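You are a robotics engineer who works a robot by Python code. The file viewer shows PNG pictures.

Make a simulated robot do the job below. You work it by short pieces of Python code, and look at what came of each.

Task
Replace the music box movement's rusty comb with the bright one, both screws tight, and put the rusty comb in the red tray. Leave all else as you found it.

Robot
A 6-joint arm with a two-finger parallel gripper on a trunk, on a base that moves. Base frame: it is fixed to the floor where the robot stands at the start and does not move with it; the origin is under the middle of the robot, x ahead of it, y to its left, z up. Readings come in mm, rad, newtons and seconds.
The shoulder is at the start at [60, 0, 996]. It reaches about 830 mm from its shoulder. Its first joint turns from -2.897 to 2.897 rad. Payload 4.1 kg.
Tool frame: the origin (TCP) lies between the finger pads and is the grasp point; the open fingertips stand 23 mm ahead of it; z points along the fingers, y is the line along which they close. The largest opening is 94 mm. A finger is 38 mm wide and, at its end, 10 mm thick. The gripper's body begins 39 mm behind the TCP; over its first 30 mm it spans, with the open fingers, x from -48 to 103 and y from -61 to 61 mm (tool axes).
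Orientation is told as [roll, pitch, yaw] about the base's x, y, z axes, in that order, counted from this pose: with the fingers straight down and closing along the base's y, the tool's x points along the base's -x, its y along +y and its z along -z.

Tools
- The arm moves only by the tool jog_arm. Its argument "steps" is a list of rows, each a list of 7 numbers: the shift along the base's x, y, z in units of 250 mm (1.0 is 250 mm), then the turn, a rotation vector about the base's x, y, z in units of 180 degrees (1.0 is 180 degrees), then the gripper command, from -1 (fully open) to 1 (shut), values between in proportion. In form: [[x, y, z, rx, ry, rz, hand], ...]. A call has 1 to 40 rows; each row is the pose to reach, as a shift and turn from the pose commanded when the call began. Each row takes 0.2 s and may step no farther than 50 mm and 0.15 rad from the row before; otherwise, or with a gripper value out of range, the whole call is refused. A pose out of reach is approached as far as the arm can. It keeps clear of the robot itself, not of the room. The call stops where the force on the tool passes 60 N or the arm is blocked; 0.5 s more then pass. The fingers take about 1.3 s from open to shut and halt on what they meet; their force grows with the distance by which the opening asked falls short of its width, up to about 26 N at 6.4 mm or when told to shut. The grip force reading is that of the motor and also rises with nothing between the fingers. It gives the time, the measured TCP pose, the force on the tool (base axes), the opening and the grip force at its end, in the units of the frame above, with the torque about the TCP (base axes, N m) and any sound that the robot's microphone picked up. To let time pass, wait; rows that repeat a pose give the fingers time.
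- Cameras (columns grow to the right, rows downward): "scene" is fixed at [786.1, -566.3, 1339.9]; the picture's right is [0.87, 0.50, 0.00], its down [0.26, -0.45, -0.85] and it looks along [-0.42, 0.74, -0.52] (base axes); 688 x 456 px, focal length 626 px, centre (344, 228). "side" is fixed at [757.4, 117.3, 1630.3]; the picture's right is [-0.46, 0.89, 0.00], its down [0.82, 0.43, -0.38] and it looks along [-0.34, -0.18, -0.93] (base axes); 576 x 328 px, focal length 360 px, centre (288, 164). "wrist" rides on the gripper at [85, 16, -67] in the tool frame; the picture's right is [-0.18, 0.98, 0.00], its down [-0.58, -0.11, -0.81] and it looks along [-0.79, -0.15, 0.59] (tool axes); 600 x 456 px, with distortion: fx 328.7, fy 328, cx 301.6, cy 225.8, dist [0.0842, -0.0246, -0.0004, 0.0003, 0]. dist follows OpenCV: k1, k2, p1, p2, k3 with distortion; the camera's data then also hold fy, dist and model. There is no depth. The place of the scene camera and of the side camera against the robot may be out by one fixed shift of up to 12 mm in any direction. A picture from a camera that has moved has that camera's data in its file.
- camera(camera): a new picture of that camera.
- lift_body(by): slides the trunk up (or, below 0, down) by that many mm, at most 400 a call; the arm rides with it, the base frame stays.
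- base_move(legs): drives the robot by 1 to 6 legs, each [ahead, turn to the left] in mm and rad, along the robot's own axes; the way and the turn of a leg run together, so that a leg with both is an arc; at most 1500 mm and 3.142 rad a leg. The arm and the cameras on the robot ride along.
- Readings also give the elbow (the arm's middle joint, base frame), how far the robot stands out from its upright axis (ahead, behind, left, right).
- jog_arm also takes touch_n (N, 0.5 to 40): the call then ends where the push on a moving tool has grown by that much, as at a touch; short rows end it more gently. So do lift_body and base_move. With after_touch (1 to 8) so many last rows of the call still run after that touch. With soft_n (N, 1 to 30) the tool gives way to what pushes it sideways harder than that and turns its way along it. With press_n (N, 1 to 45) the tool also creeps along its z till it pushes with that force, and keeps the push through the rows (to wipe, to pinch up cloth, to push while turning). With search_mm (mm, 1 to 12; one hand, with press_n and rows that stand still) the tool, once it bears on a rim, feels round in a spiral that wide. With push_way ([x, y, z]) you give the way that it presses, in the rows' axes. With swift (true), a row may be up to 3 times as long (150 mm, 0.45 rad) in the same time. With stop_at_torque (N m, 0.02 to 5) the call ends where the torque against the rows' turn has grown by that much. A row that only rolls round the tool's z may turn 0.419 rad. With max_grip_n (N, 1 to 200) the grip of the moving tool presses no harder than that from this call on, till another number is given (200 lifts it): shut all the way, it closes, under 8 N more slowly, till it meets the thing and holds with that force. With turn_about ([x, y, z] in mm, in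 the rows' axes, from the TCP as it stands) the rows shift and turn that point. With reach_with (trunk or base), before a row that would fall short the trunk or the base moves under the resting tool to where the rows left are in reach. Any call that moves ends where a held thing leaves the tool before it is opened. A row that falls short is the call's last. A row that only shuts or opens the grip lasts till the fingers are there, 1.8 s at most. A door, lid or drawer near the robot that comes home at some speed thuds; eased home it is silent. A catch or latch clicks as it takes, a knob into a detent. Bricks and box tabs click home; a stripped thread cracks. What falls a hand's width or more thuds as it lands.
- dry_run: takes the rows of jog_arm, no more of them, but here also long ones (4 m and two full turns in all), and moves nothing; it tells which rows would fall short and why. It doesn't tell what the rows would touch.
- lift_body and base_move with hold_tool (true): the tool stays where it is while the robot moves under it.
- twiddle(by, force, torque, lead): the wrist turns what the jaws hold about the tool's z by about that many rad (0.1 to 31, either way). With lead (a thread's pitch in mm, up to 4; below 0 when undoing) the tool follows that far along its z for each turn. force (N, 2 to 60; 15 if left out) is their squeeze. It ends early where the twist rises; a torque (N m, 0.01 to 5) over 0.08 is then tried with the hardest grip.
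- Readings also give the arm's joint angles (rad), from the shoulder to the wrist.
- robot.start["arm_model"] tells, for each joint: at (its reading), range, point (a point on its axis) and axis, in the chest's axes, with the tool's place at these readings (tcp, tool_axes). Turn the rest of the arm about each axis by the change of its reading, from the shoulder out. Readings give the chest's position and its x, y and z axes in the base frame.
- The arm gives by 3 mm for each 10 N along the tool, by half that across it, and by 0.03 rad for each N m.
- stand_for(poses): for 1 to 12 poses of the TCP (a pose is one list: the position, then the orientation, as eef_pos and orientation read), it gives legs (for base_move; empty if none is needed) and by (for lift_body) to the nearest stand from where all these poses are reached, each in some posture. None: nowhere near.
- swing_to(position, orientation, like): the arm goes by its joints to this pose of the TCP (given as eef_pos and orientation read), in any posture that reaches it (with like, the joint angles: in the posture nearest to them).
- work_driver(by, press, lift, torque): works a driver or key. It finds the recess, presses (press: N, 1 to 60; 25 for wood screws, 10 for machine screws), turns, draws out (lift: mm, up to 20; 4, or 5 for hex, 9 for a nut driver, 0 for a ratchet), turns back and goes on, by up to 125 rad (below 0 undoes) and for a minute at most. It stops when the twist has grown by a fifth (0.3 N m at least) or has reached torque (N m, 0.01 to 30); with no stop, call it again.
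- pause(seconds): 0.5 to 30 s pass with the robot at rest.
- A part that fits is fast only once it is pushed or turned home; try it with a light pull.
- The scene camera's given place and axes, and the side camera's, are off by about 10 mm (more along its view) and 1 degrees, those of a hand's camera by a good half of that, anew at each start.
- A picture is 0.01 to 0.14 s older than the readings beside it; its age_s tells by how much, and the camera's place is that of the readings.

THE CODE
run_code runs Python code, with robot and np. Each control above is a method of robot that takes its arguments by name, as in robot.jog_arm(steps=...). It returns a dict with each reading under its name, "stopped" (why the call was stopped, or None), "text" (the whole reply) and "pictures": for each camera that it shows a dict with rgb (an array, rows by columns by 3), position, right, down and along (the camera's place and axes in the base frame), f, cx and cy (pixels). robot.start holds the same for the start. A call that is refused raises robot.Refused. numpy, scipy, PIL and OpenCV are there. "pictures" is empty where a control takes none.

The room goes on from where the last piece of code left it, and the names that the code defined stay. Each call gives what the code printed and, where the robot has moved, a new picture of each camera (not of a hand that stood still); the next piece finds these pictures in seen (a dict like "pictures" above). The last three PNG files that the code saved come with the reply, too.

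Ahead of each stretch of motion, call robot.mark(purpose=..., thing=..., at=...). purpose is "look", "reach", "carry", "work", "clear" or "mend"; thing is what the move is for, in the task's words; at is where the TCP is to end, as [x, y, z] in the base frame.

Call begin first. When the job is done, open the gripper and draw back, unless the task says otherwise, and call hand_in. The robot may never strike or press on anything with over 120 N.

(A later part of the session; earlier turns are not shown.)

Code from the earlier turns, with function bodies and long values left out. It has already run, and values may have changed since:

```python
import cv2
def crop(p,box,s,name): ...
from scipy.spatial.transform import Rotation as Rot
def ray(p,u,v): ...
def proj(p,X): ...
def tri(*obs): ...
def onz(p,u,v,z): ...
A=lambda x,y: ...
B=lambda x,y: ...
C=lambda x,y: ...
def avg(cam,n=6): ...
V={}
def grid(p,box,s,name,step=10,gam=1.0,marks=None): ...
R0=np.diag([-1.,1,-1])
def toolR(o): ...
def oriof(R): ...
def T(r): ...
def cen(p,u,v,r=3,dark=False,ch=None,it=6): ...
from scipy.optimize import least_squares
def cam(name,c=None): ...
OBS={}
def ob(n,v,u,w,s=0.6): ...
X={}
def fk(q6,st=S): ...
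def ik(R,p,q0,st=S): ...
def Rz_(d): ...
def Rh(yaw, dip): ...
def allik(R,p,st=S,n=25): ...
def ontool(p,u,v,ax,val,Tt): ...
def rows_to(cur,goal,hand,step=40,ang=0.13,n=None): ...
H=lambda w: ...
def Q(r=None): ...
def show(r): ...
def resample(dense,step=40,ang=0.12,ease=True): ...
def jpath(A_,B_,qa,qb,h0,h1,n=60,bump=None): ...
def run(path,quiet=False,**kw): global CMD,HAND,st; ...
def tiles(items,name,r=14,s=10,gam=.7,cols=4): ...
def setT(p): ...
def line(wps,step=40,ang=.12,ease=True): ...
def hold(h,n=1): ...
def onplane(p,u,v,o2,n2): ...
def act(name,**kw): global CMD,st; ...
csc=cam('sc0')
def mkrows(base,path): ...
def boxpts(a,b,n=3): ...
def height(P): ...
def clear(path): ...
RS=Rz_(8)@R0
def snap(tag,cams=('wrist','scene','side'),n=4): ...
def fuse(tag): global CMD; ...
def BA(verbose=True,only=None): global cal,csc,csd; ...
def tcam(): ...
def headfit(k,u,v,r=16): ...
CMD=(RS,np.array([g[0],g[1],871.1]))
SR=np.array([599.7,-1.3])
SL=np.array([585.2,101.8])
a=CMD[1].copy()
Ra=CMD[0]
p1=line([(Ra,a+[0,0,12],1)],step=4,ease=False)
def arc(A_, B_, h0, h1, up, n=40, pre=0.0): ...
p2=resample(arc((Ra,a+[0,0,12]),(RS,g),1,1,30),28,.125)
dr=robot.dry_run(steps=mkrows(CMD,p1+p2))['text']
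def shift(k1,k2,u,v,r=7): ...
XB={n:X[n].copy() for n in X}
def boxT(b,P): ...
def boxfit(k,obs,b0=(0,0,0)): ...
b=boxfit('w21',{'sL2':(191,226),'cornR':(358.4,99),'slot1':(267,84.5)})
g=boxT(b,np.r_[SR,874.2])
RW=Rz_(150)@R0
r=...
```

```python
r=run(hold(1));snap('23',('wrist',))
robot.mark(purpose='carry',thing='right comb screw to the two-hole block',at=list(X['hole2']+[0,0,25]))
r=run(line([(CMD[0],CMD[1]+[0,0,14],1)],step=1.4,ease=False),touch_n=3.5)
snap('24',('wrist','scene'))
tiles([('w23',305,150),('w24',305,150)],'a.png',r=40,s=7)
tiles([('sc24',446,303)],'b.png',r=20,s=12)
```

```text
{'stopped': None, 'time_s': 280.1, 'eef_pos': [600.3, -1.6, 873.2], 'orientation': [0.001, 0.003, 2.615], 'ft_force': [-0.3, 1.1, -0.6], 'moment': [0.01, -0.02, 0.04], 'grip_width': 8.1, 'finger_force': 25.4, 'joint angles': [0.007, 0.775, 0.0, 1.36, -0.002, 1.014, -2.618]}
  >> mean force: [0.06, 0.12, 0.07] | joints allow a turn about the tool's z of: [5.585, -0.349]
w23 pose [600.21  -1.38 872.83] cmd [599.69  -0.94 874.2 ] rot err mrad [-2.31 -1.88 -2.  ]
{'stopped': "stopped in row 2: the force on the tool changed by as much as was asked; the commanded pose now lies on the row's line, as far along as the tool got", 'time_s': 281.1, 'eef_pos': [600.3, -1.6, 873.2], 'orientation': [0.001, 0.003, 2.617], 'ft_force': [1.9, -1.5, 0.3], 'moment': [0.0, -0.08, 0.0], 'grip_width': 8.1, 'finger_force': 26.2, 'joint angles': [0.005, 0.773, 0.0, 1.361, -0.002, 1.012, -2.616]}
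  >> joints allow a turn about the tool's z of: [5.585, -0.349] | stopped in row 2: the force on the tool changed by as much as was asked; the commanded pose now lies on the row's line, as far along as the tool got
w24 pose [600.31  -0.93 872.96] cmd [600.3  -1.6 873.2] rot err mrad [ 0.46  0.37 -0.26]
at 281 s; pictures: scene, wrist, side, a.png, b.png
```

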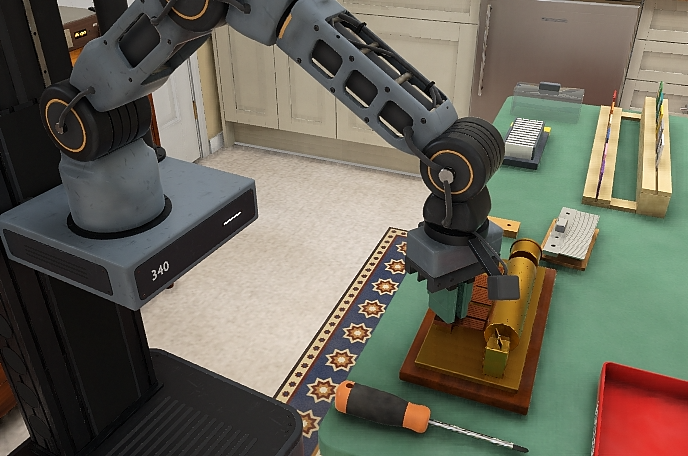

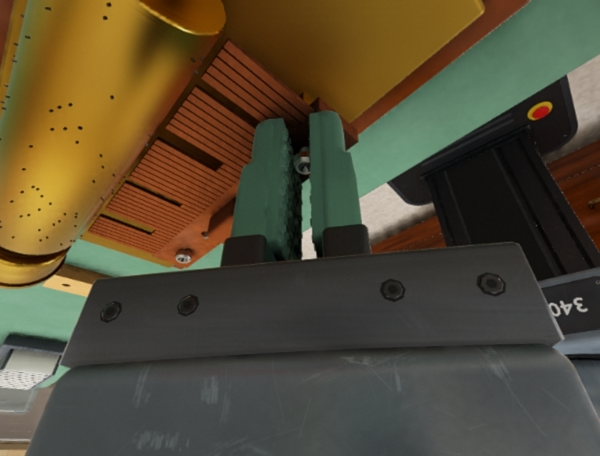

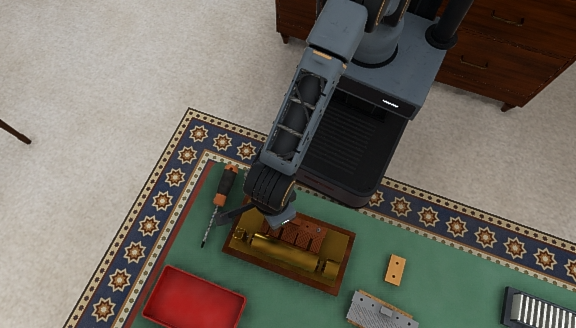

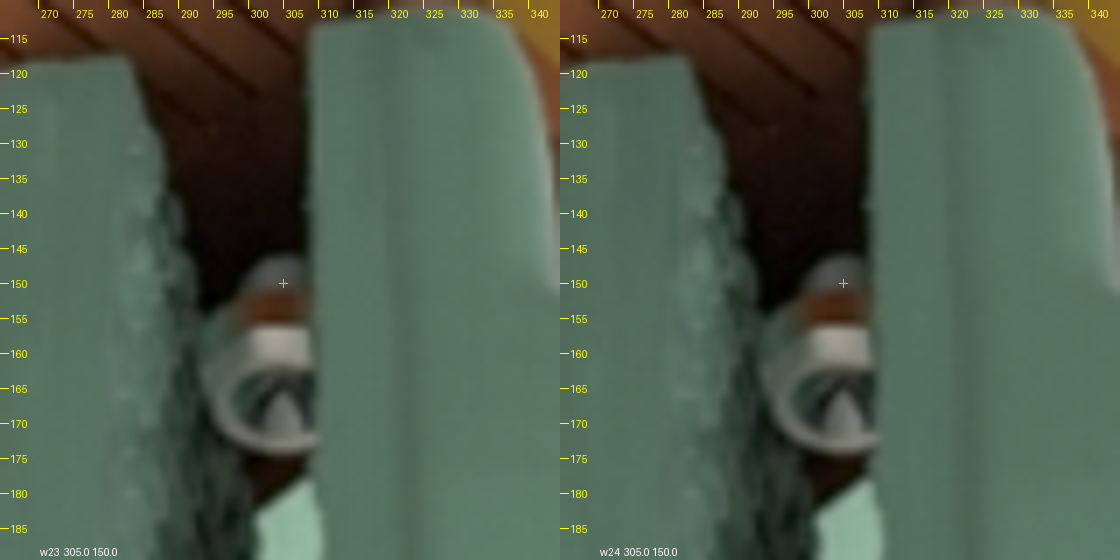

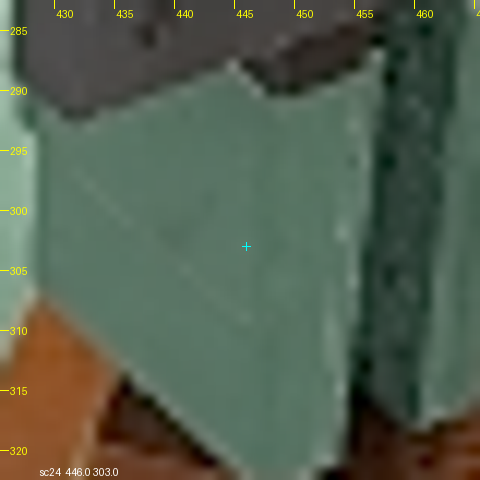

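```python
robot.mark(purpose='work',thing='right comb screw: spin it off the last thread',at=list(CMD[1]+[0,0,4]))
r=act('twiddle',by=-8,force=40,lead=-1.0)
snap('25',('wrist','scene'))
tiles([('w24',305,150),('w25',305,150)],'a.png',r=40,s=7)
print([shift('sc21','sc25',*q) for q in[(400,373),(527,409),(553,271)]])
```

```text
{'stopped': 'it has come off its thread and is still held', 'time_s': 298.9, 'eef_pos': [602.8, 0.1, 880.0], 'orientation': [0.011, 0.007, 2.615], 'ft_force': [-0.1, -0.3, 0.0], 'moment': [0.01, -0.01, 0.03], 'grip_width': 8.2, 'finger_force': 25.8, 'joint angles': [0.0, 0.773, 0.0, 1.342, -0.016, 1.035, -2.602]}
  >> fingers rolled: -3.142 | strokes: 3 | stopped: it has come off its thread and is still held
w25 pose [602.02   0.8  879.7 ] cmd [602.8   0.1 880. ] rot err mrad [-0.21  0.69  0.23]
[array([-12.05, -10.96]), array([0.24, 8.42]), array([nan, nan])]
at 299 s; pictures: scene, wrist, side, a.png
```

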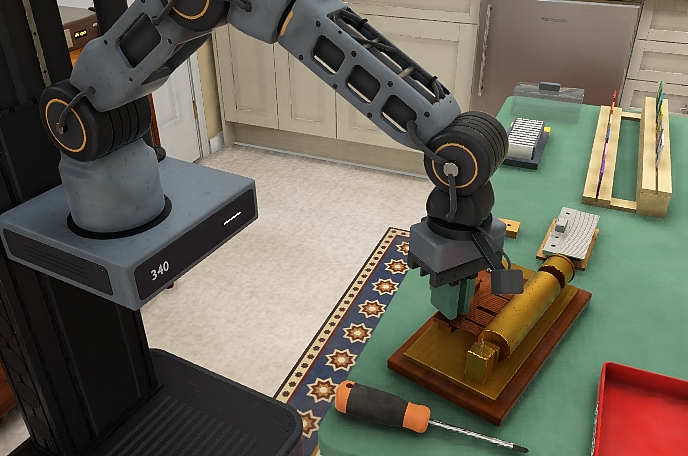

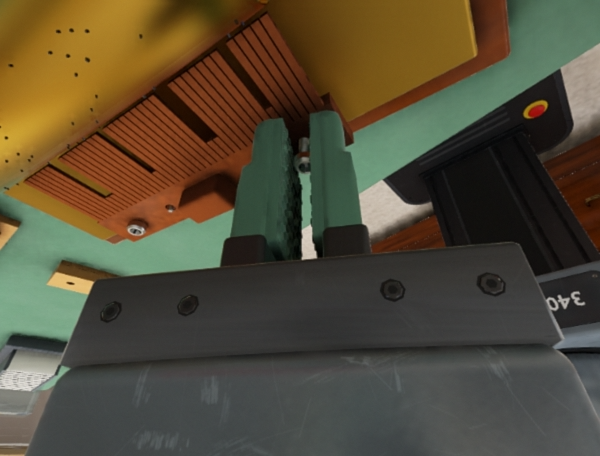

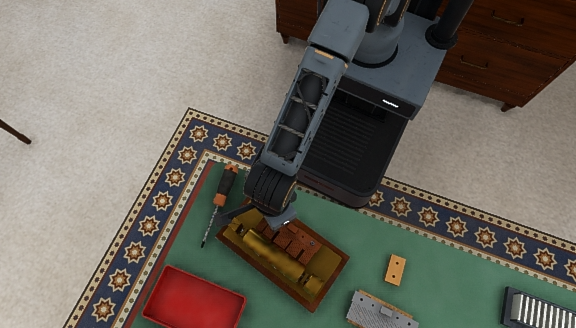

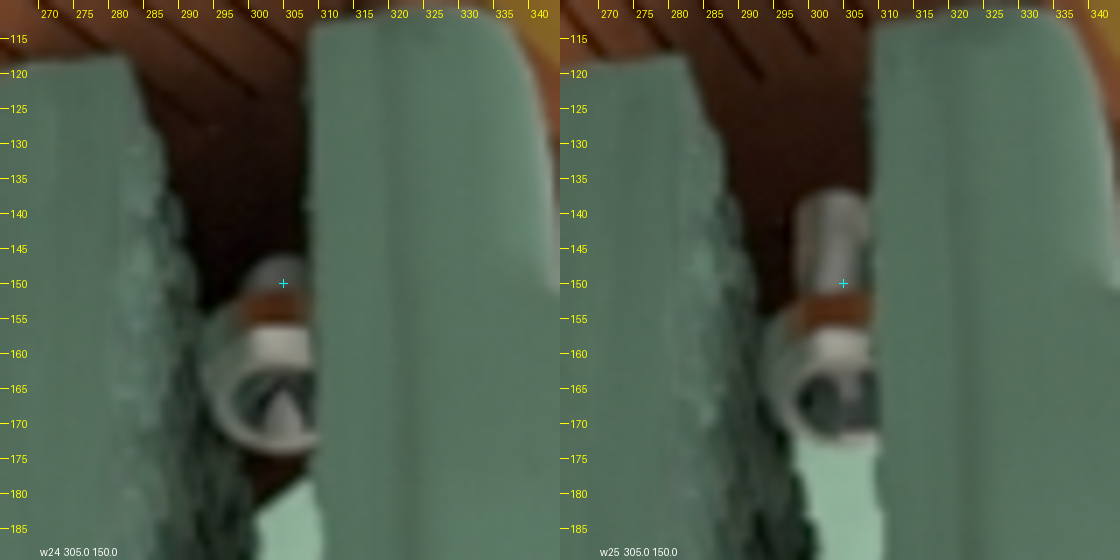

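```python
b0=[2,1,-17]
pp={n:proj(cam('w25'),boxT(b0,XB[n]))[0] for n in('sL2','pinL','slot1','slot2','cornR','plate','base nearR')}
tiles([('w25',*q,n) for n,q in pp.items()],'a.png',r=20,s=7,gam=.6)
grid(V['w25'],(270,105,340,185),12,'b.png',5,.45)
```

```text
at 299 s; pictures: a.png, b.png
```

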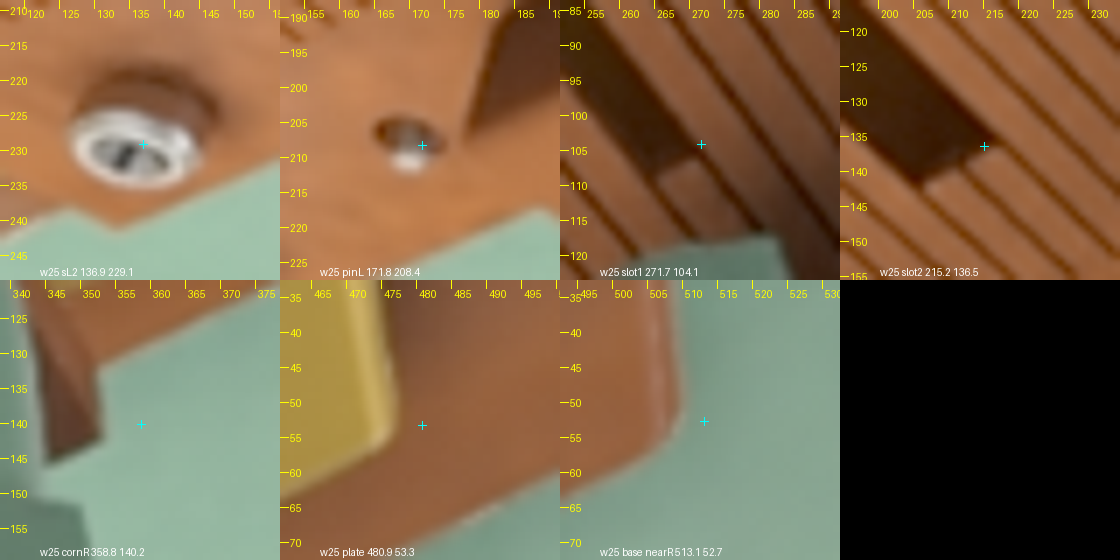

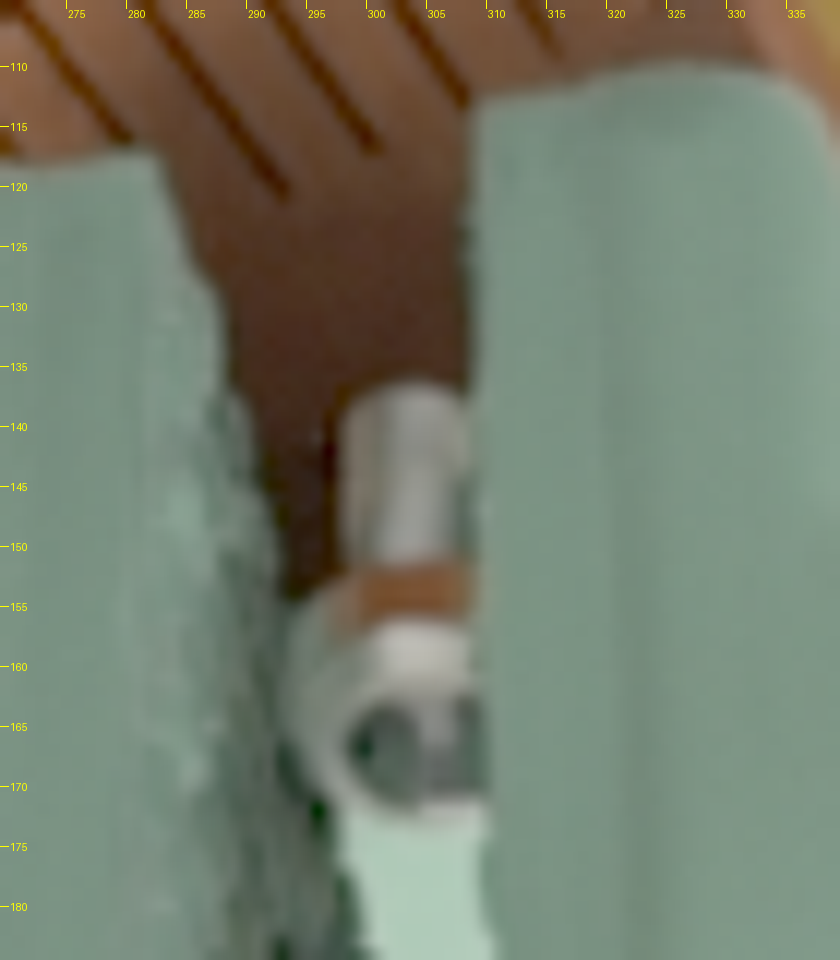

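```python
b=boxfit('w25',{'sL2':(135,230.8),'pinL':(169.8,210.9),'slot1':(268.5,107.2),'slot2':(211.7,139.4),'cornR':(353.5,142.3),'plate':(475,56)},b0)
print(proj(cam('w25'),boxT(b,XB['hR'])+[0,0,b[3]]))
fuse('25')
HS=H(5.2)
robot.mark(purpose='carry',thing='right comb screw to the two-hole block',at=list(X['hole2']+[0,0,25]))
HAND=HS
r=run(line([(CMD[0],CMD[1]+[0,0,10],HS)],step=1.7,ease=False),touch_n=3.5)
snap('26',('wrist','scene'))
tiles([('w25',305,150),('w26',305,150)],'a.png',r=40,s=7,gam=.5)
tiles([('sc26',446,303)],'b.png',r=20,s=12)
```

```text
box [  2.08   3.1  -16.81  -0.02] res [ 0.29  0.07 -0.07 -0.67 -1.1   0.12  0.14 -0.12  0.82  0.28  0.09  0.2 ]
[[302.95 143.33]]
{'stopped': None, 'time_s': 300.5, 'eef_pos': [602.1, 0.5, 890.1], 'orientation': [0.011, 0.009, 2.615], 'ft_force': [0.2, -0.7, 0.9], 'moment': [0.0, 0.01, 0.03], 'grip_width': 8.4, 'finger_force': 11.5, 'joint angles': [0.0, 0.759, 0.0, 1.333, -0.016, 1.056, -2.602]}
  >> joints allow a turn about the tool's z of: [5.585, -0.349]
w26 pose [602.2    0.63 889.91] cmd [602.02   0.8  889.7 ] rot err mrad [-0.44 -1.61  0.34]
at 301 s; pictures: scene, wrist, side, a.png, b.png
```

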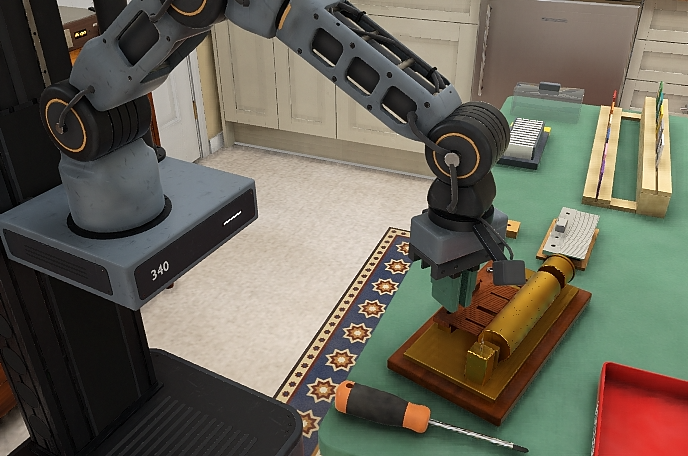

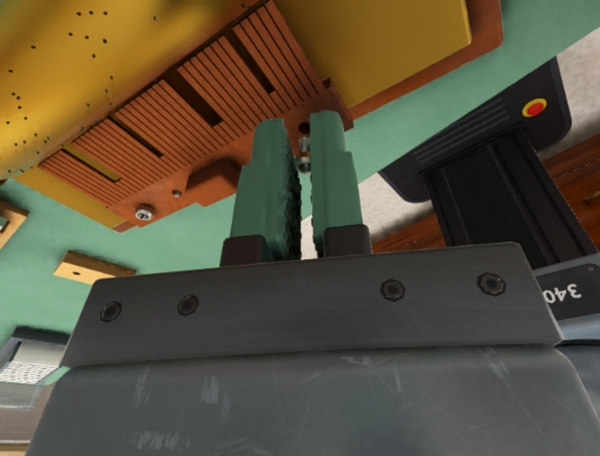

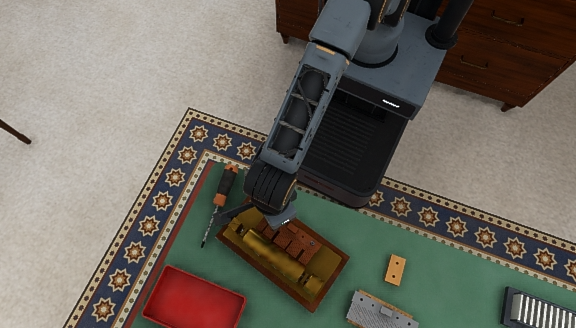

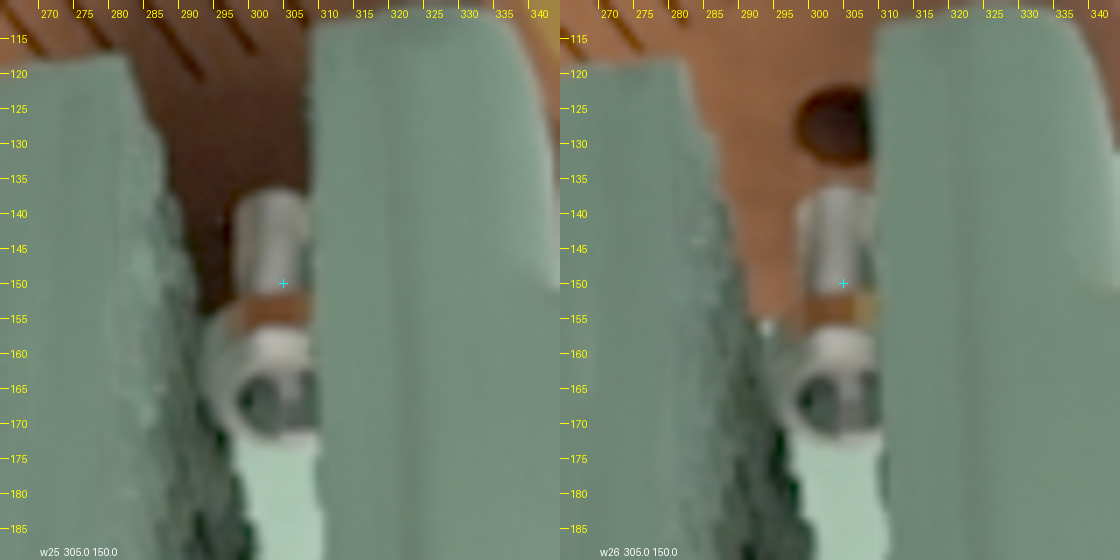

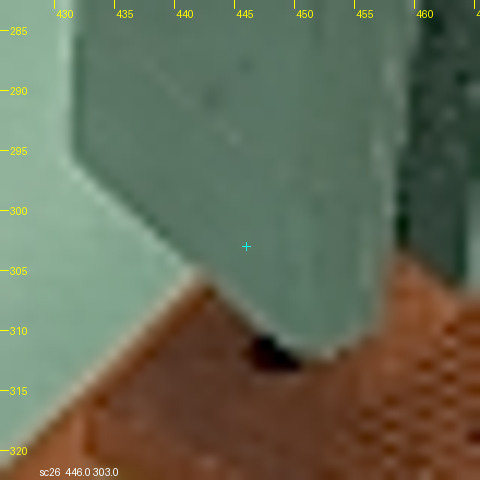

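```python
ob('hole2','w21',74.5,263.6,.5);ob('hole1','w21',109.3,273.3,.5)
for n in('hole1','hole2'):
    q=cen(V['w26'],*proj(cam('w26'),X[n])[0],r=6,dark=True,ch=0);print(q,proj(cam('w26'),X[n]));ob(n,'w26',*q,.5)
g=X['hole2']+[0,0,31+13]
p2=resample(arc(CMD,(RS,g),HS,HS,35),28,.125)
r=run(p2);snap('27')
grid(V['w27'],(220,20,400,200),6,'a.png',10,.7,proj(cam('w27'),[X['hole1'],X['hole2']]))
grid(V['sc27'],(470,180,540,245),12,'b.png',10,.8)
```

```text
(np.float64(109.1379130792193), np.float64(280.1892967383482)) [[109.75 282.46]]
(np.float64(76.07294243538576), np.float64(272.9946785461858)) [[ 75.16 273.12]]
{'stopped': None, 'time_s': 306.1, 'eef_pos': [593.0, 288.3, 858.0], 'orientation': [-0.001, -0.002, 0.138], 'ft_force': [-0.8, 0.0, 0.1], 'moment': [0.0, -0.01, -0.01], 'grip_width': 8.4, 'finger_force': 11.0, 'joint angles': [-0.485, 1.04, 0.0, 0.918, 0.002, 1.19, 0.351]}
  >> joints allow a turn about the tool's z of: [2.618, -3.316]
w27 pose [593.18 288.38 858.09] cmd [592.06 289.26 857.48] rot err mrad [-0.66 -3.27 -1.66]
at 306 s; pictures: scene, wrist, side, a.png, b.png
```

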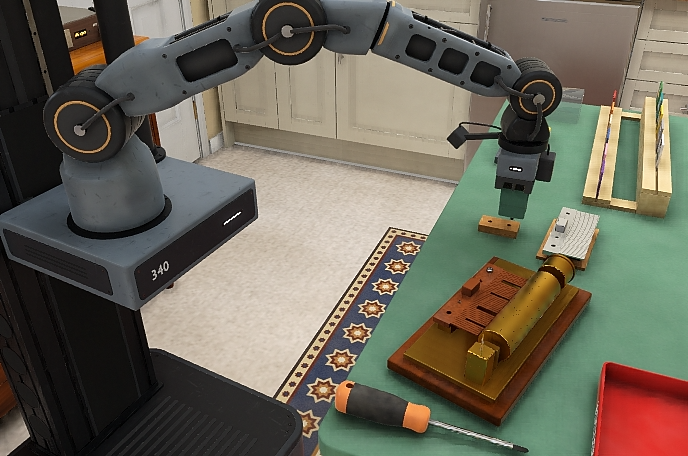

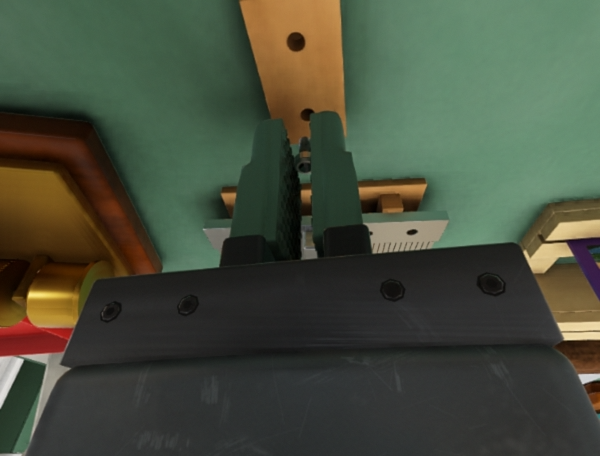

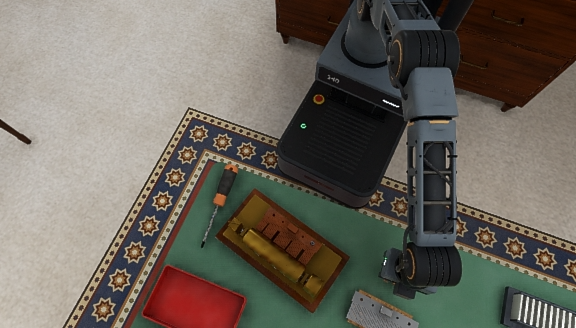

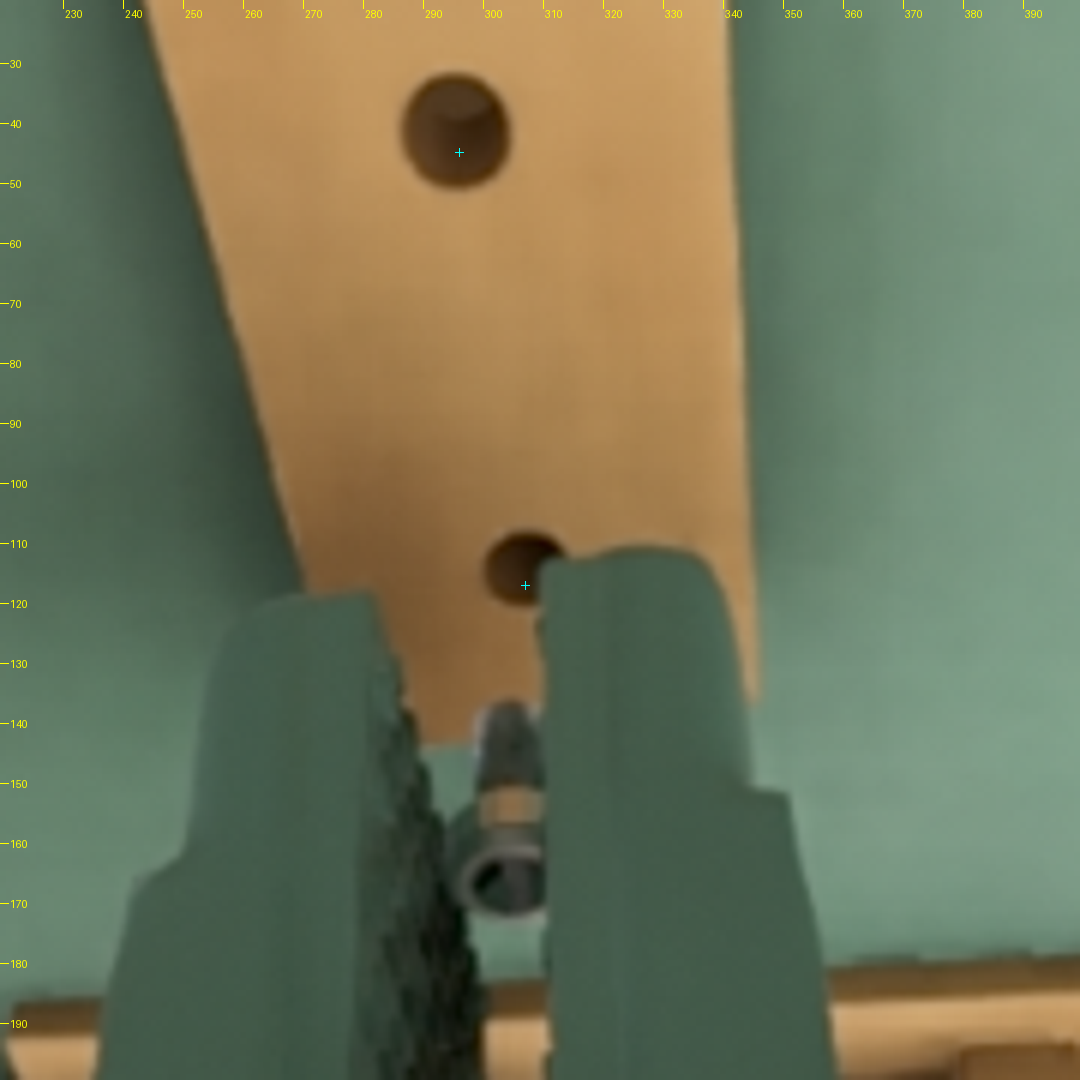

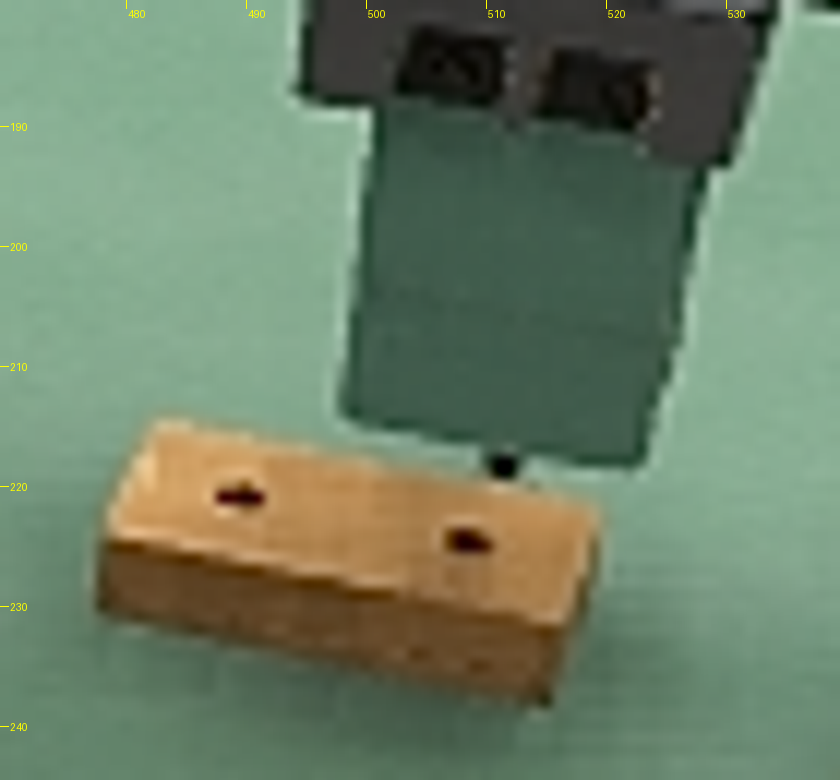

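```python
del OBS['hole1']['w26']
h1s=cen(V['sc27'],489.5,220.8,r=3,dark=True,ch=0);h2s=cen(V['sc27'],508.5,224.5,r=3,dark=True,ch=0);print(h1s,h2s)
ob('hole1','sc0',*h1s,.3);ob('hole2','sc0',*h2s,.3);ob('hole1','w27',295.5,41.5);ob('hole2','w27',307.2,114.3)
q=cen(V['w27'],412,232,r=6,dark=True);print(q,proj(cam('w27'),X['bh L']));ob('bh L','w27',*q)
for n in('bh R','bpin R','bh L'):
    q=cen(V['w11'],*proj(cam('w11'),X[n])[0],r=4,dark=True);print(q,proj(cam('w11'),X[n]));ob(n,'w11',*q,.4)
BA(False,only=['hole1','hole2','bh R','bh L','bpin R'])
c=cam('w27');R,p=V['w27']['T']
t=tri((c,304.3,141.1),(csc,511.4,218.6));h=tri((c,307.2,114.3),(csc,*h2s));print(t,h,R.T@(t[0]-p),h[0]-t[0],p)
print('hole dia',np.linalg.norm(onz(c,286.4,41.5,h[0][2])-onz(c,304.6,41.5,h[0][2])),'shank',np.linalg.norm(onz(c,298.3,141.5,t[0][2])-onz(c,310.3,141.5,t[0][2])))
```

```text
(np.float64(489.68985381036197), np.float64(220.9754248828831)) (np.float64(508.46036816344986), np.float64(224.7323787266139))
(np.float64(411.5911753169468), np.float64(231.71690962643754)) [[412.33 233.18]]
(np.float64(155.92703347087195), np.float64(98.43585394064327)) [[156.32  98.82]]
(np.float64(153.6604927642012), np.float64(119.11051260902485)) [[154.34 119.52]]
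(np.float64(148.1269100504931), np.float64(170.83662696435235)) [[148.5  171.48]]
hand-eye [  4.51  -1.38  -9.45 -13.84   7.53  -3.8 ] [0.38 0.38 0.58 0.99 1.   1.72]
hole1 [562.19 286.23 812.67] [0.51 0.64 0.6 ]
hole2 [591.85 289.61 812.68] [0.52 0.65 0.59]
bh R [669.33 245.1  824.62] [0.52 0.73 0.72]
bpin R [668.72 269.85 824.92] [0.55 1.28 1.28]
bh L [666.91 349.09 824.61] [0.65 0.79 0.7 ]
(array([595.2 , 288.16, 825.66]), array([0.09, 0.09])) (array([591.82, 289.6 , 812.68]), array([0.05, 0.05])) [-1.38 -0.61 32.57] [ -3.38   1.44 -12.99] [593.63 288.59 858.23]
hole dia 6.4229360928135595 shank 5.023403054147865
at 306 s; pictures: none, as the robot has not moved
```

```python
far=onz(c,295.5,50.7,812.7);print([(d,proj(c,far-[0,0,d])[0]) for d in(6,8,10,12)])
d=h[0]-t[0];fuse('27')
g=CMD[1]+d+[.2,0,2.5]
r=run(line([(CMD[0],g,HS)],step=6));snap('28',('wrist','scene'))
tiles([('w28',305,145)],'a.png',r=30,s=12,gam=.6);tiles([('sc28',508,224)],'b.png',r=15,s=20)
q=cen(V['w28'],*proj(cam('w28'),X['hole1'])[0],r=14,dark=True,ch=0);print(q,proj(cam('w28'),[X['hole1'],X['hole2']]))
```

```text
[(6, array([295.65,  42.07])), (8, array([295.7 ,  39.29])), (10, array([295.75,  36.56])), (12, array([295.8 ,  33.87]))]
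{'stopped': None, 'time_s': 306.9, 'eef_pos': [589.2, 289.4, 847.0], 'orientation': [-0.001, -0.002, 0.138], 'ft_force': [0.9, 0.8, 0.2], 'moment': [-0.04, 0.01, 0.01], 'grip_width': 8.4, 'finger_force': 11.4, 'joint angles': [-0.489, 1.044, 0.0, 0.942, 0.002, 1.161, 0.356]}
  >> joints allow a turn about the tool's z of: [2.618, -3.316]
w28 pose [589.5  290.13 847.13] cmd [590.45 290.04 847.75] rot err mrad [-0.14  1.38  0.12]
(np.float64(291.7487306115319), np.float64(68.2974357248404)) [[291.49  71.15]
 [304.04 139.49]]
at 307 s; pictures: scene, wrist, side, a.png, b.png
```

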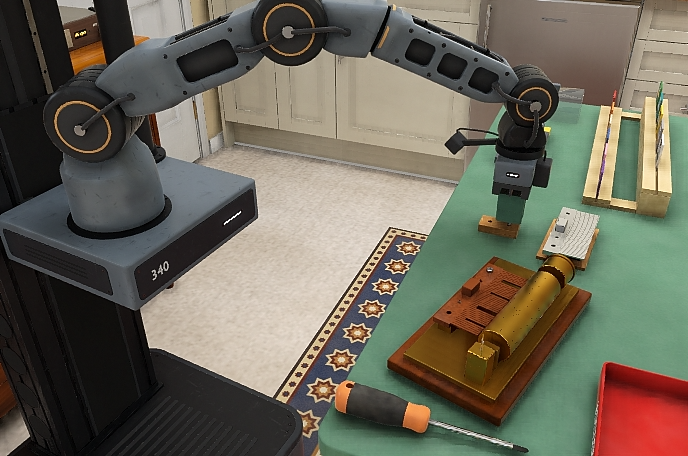

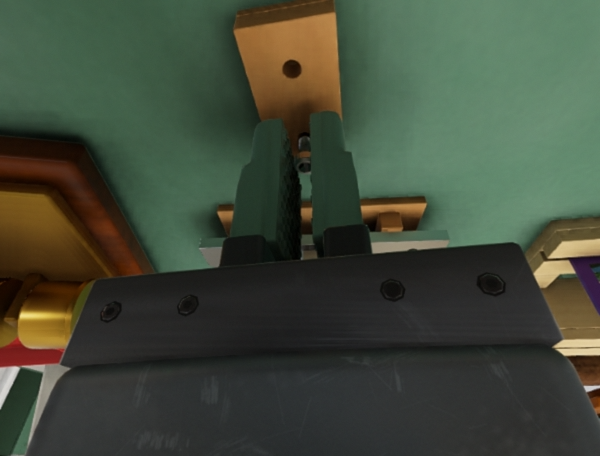

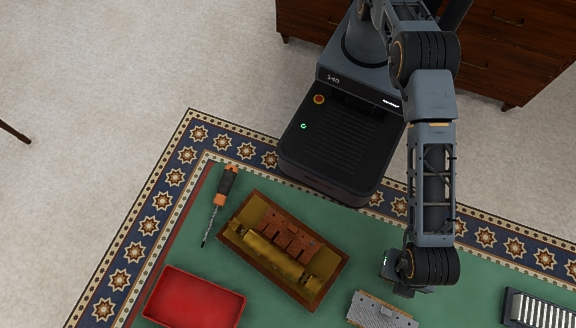

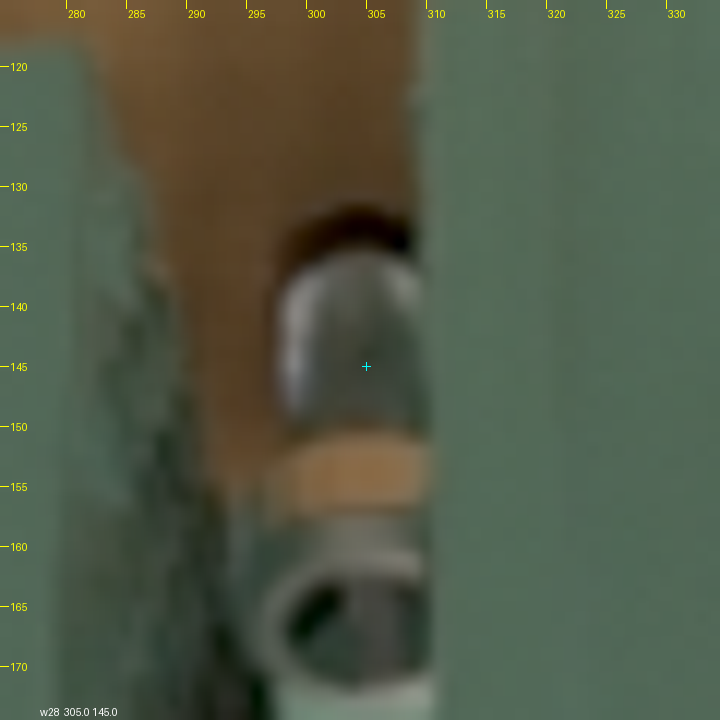

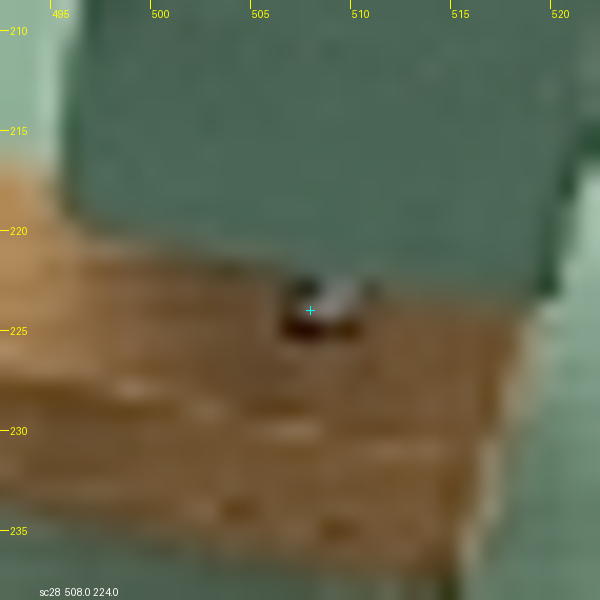

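```python
g=CMD[1]+[0,0,-10.3]
r=run(line([(CMD[0],g,HS)],step=1.2,ease=False),touch_n=2)
snap('29',('wrist',))
tiles([('w29',305,150)],'a.png',r=30,s=12,gam=.6)
```

```text
{'stopped': "stopped in row 9: the force on the tool changed by as much as was asked; the commanded pose now lies on the row's line, as far along as the tool got", 'time_s': 309.6, 'eef_pos': [590.4, 290.3, 837.7], 'orientation': [-0.003, -0.002, 0.138], 'ft_force': [-0.5, -0.4, 2.1], 'moment': [0.01, -0.04, 0.06], 'grip_width': 8.4, 'finger_force': 11.0, 'joint angles': [-0.49, 1.061, 0.0, 0.941, 0.002, 1.145, 0.356]}
  >> joints allow a turn about the tool's z of: [2.618, -3.316] | stopped in row 9: the force on the tool changed by as much as was asked; the commanded pose now lies on the row's line, as far along as the tool got
w29 pose [591.15 290.6  837.69] cmd [590.4 290.3 837.7] rot err mrad [ 1.04  0.22 -0.37]
at 310 s; pictures: scene, wrist, side, a.png
```

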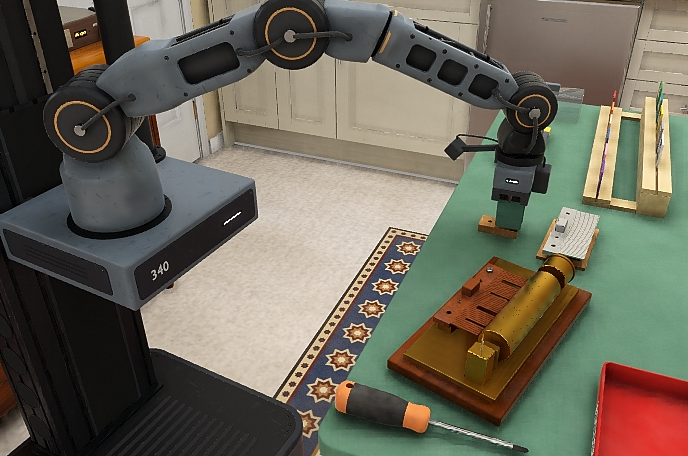

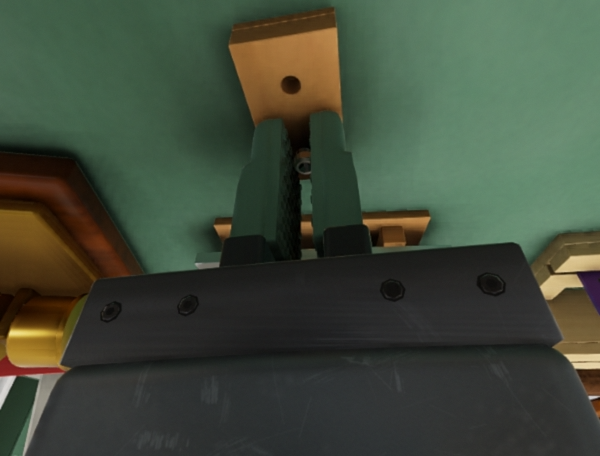

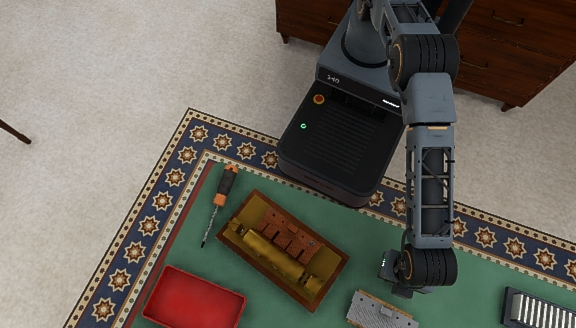

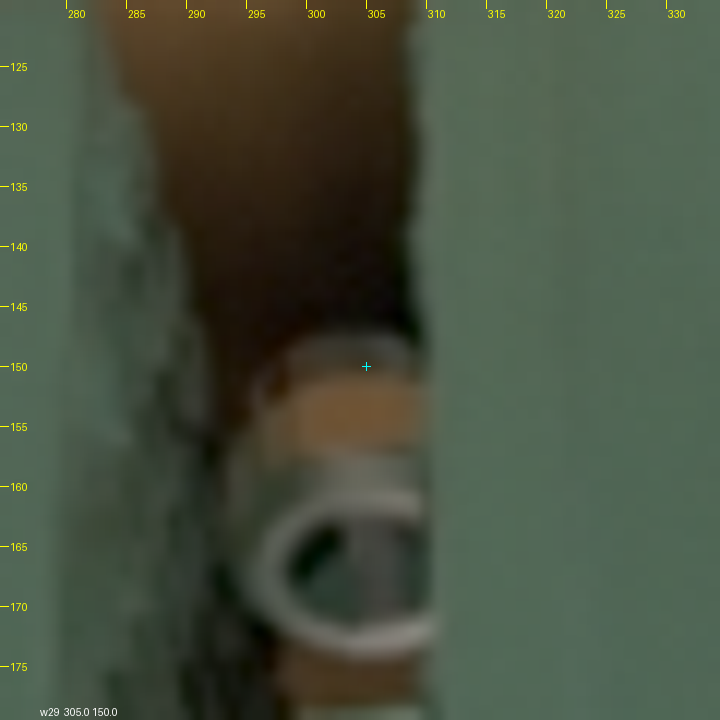

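```python
fuse('29')
robot.mark(purpose='clear',thing='right comb screw in the block',at=list(CMD[1]+[0,0,14]))
r=run([(CMD[0],CMD[1]+[0,0,.3],HS),(CMD[0],CMD[1]+[0,0,.3],H(17))]);snap('30',('wrist',))
a=CMD[1].copy()
RU=Rz_(-148)@R0
g=boxT(b,np.r_[SL,884.]);print(g)
robot.mark(purpose='reach',thing='left comb screw',at=[g[0],g[1],874.2])
path=resample([(CMD[0],a,HAND)]+arc((CMD[0],a+[0,0,22]),(RU,g),HAND,HAND,45),28,.13)
dr=robot.dry_run(steps=mkrows(CMD,path))['text'];print(dr,len(path))
if 'every row' in dr:
    r=run(path);snap('31')
    grid(V['w31'],(0,0,600,280),2.5,'a.png',20,.7,proj(cam('w31'),boxT(b,[XB[n] for n in('sL2','pinL','pinR','hR','slot1','slot2')])))
    tiles([('w30',305,160),('w31',305,140),('sc31',508,220)],'b.png',r=20,s=10)
```

```text
{'stopped': None, 'time_s': 310.5, 'eef_pos': [590.7, 290.0, 838.2], 'orientation': [-0.003, -0.004, 0.138], 'ft_force': [0.3, 0.6, -0.6], 'moment': [0.0, -0.04, 0.01], 'grip_width': 17.5, 'finger_force': 0.0, 'joint angles': [-0.489, 1.059, 0.0, 0.941, 0.002, 1.143, 0.356]}
  >> joints allow a turn about the tool's z of: [2.618, -3.316]
w30 pose [591.49 290.3  838.23] cmd [591.15 290.6  837.99] rot err mrad [ 0.16 -1.55  0.05]
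[617.72 104.69 884.  ]
every row is in reach 24
{'stopped': None, 'time_s': 315.8, 'eef_pos': [615.2, 103.9, 883.6], 'orientation': [0.005, 0.001, -2.585], 'ft_force': [0.0, -0.1, 0.8], 'moment': [0.01, -0.03, 0.01], 'grip_width': 17.5, 'finger_force': 0.1, 'joint angles': [-0.18, 0.845, 0.0, 1.199, -0.003, 1.101, 2.77]}
  >> joints allow a turn about the tool's z of: [0.175, -5.76]
w31 pose [615.98 104.39 883.79] cmd [617.72 104.69 884.  ] rot err mrad [-4.28 -3.51 -2.19]
at 316 s; pictures: scene, wrist, side, a.png, b.png
```

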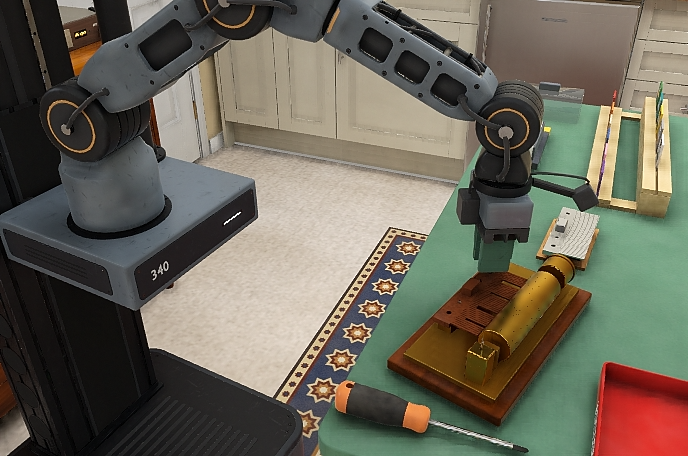

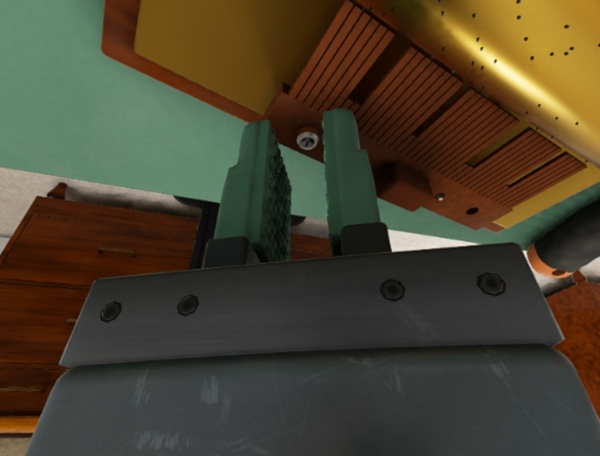

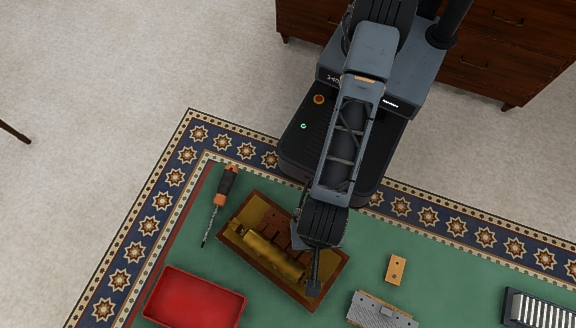

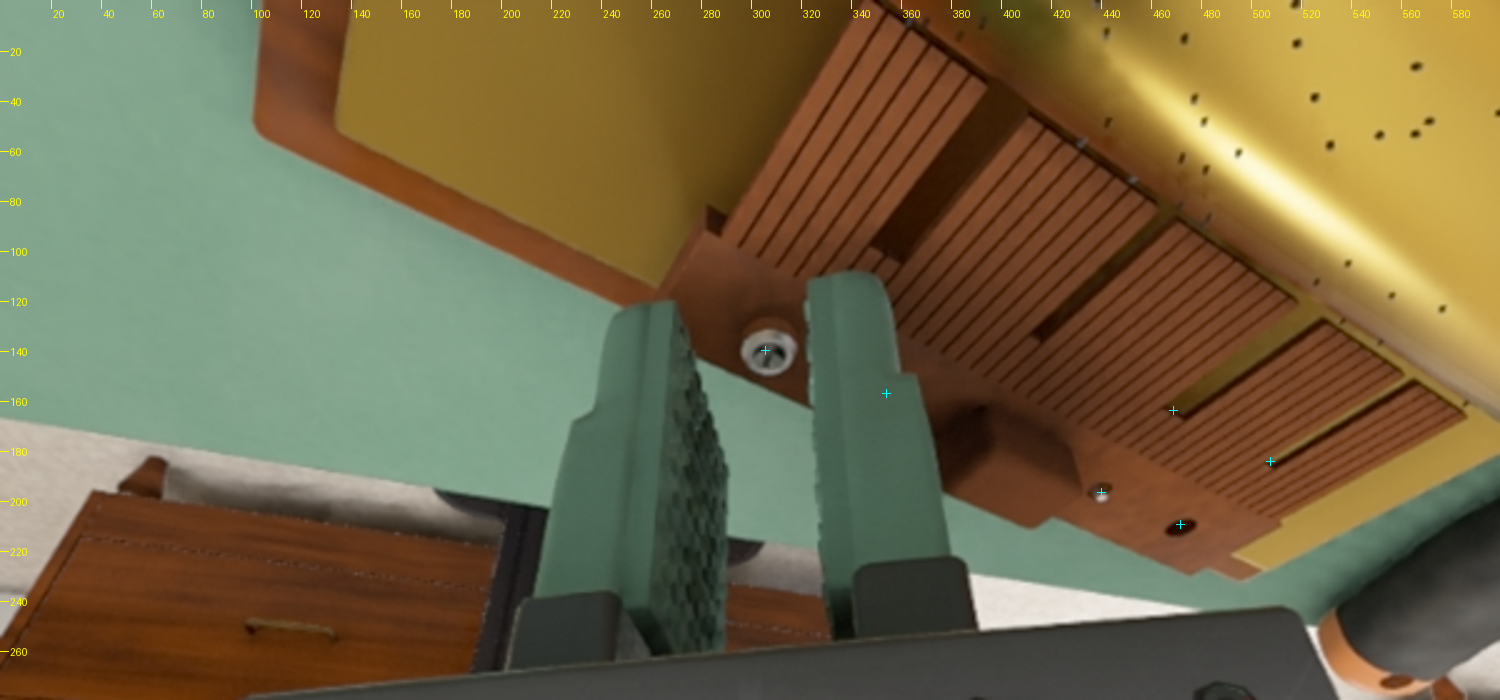

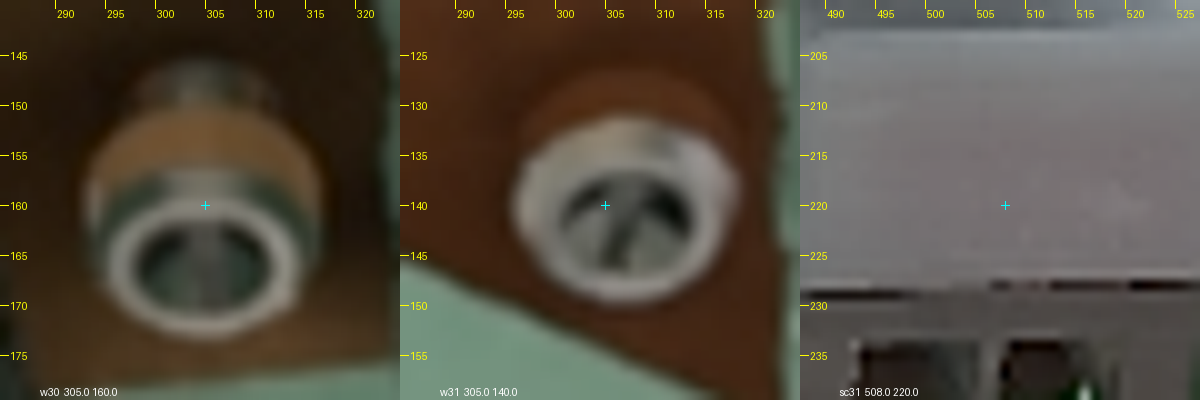

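```python
qh=cen(V['w31'],472,210,r=8,dark=True,ch=0);qp=cen(V['w31'],440,198,r=3,ch=2)
b=boxfit('w31',{'sL2':(307.1,142.3),'hR':qh,'pinR':qp,'slot1':(508,185),'slot2':(469.5,165)},b)
fuse('31')
s=onz(cam('w31'),307.1,142.3,854.1+b[3]);print(s,CMD[1])
g=np.r_[s[:2],874.2+b[3]]
r=run(line([(RU,g,HAND)],step=5));snap('32',('wrist',))
tiles([('w32',305,160)],'a.png',r=20,s=14);print(proj(tcam(),[0,0,874.2-854.1]))
def autob(k,names,b):
    o={}
    for n in names:
        q=proj(cam(k),boxT(b,XB[n]))[0]
        o[n]=cen(V[k],*q,r=8,dark=True,ch=0) if n[0]=='h' else cen(V[k],*q,r=3,ch=2)
    return o
o=autob('w32',['hR','pinR'],b);print(o,[proj(cam('w32'),boxT(b,XB[n])) for n in o])
```

```text
box [  1.35   2.02 -16.64  -0.02] res [-0.14 -0.12  0.35 -0.18  0.27 -0.65 -0.12  0.54 -0.27  0.37]
[616.59 103.6  854.08] [615.98 104.39 883.79]
{'stopped': None, 'time_s': 316.6, 'eef_pos': [617.0, 102.1, 873.7], 'orientation': [-0.002, 0.004, -2.573], 'ft_force': [0.8, 0.0, 0.8], 'moment': [-0.02, 0.02, -0.01], 'grip_width': 17.5, 'finger_force': 0.0, 'joint angles': [-0.175, 0.862, 0.0, 1.199, 0.005, 1.086, 2.751]}
  >> joints allow a turn about the tool's z of: [0.175, -5.76]
w32 pose [617.17 103.03 874.9 ] cmd [616.59 103.6  874.18] rot err mrad [ 2.78 -2.12  9.89]
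[[305.3  159.19]]
{'hR': (np.float64(473.4705437530626), np.float64(227.59969104071033)), 'pinR': (np.float64(441.36986443797724), np.float64(215.7469102857422))} [array([[472.17, 226.85]]), array([[440.08, 214.46]])]
at 317 s; pictures: scene, wrist, side, a.png
```

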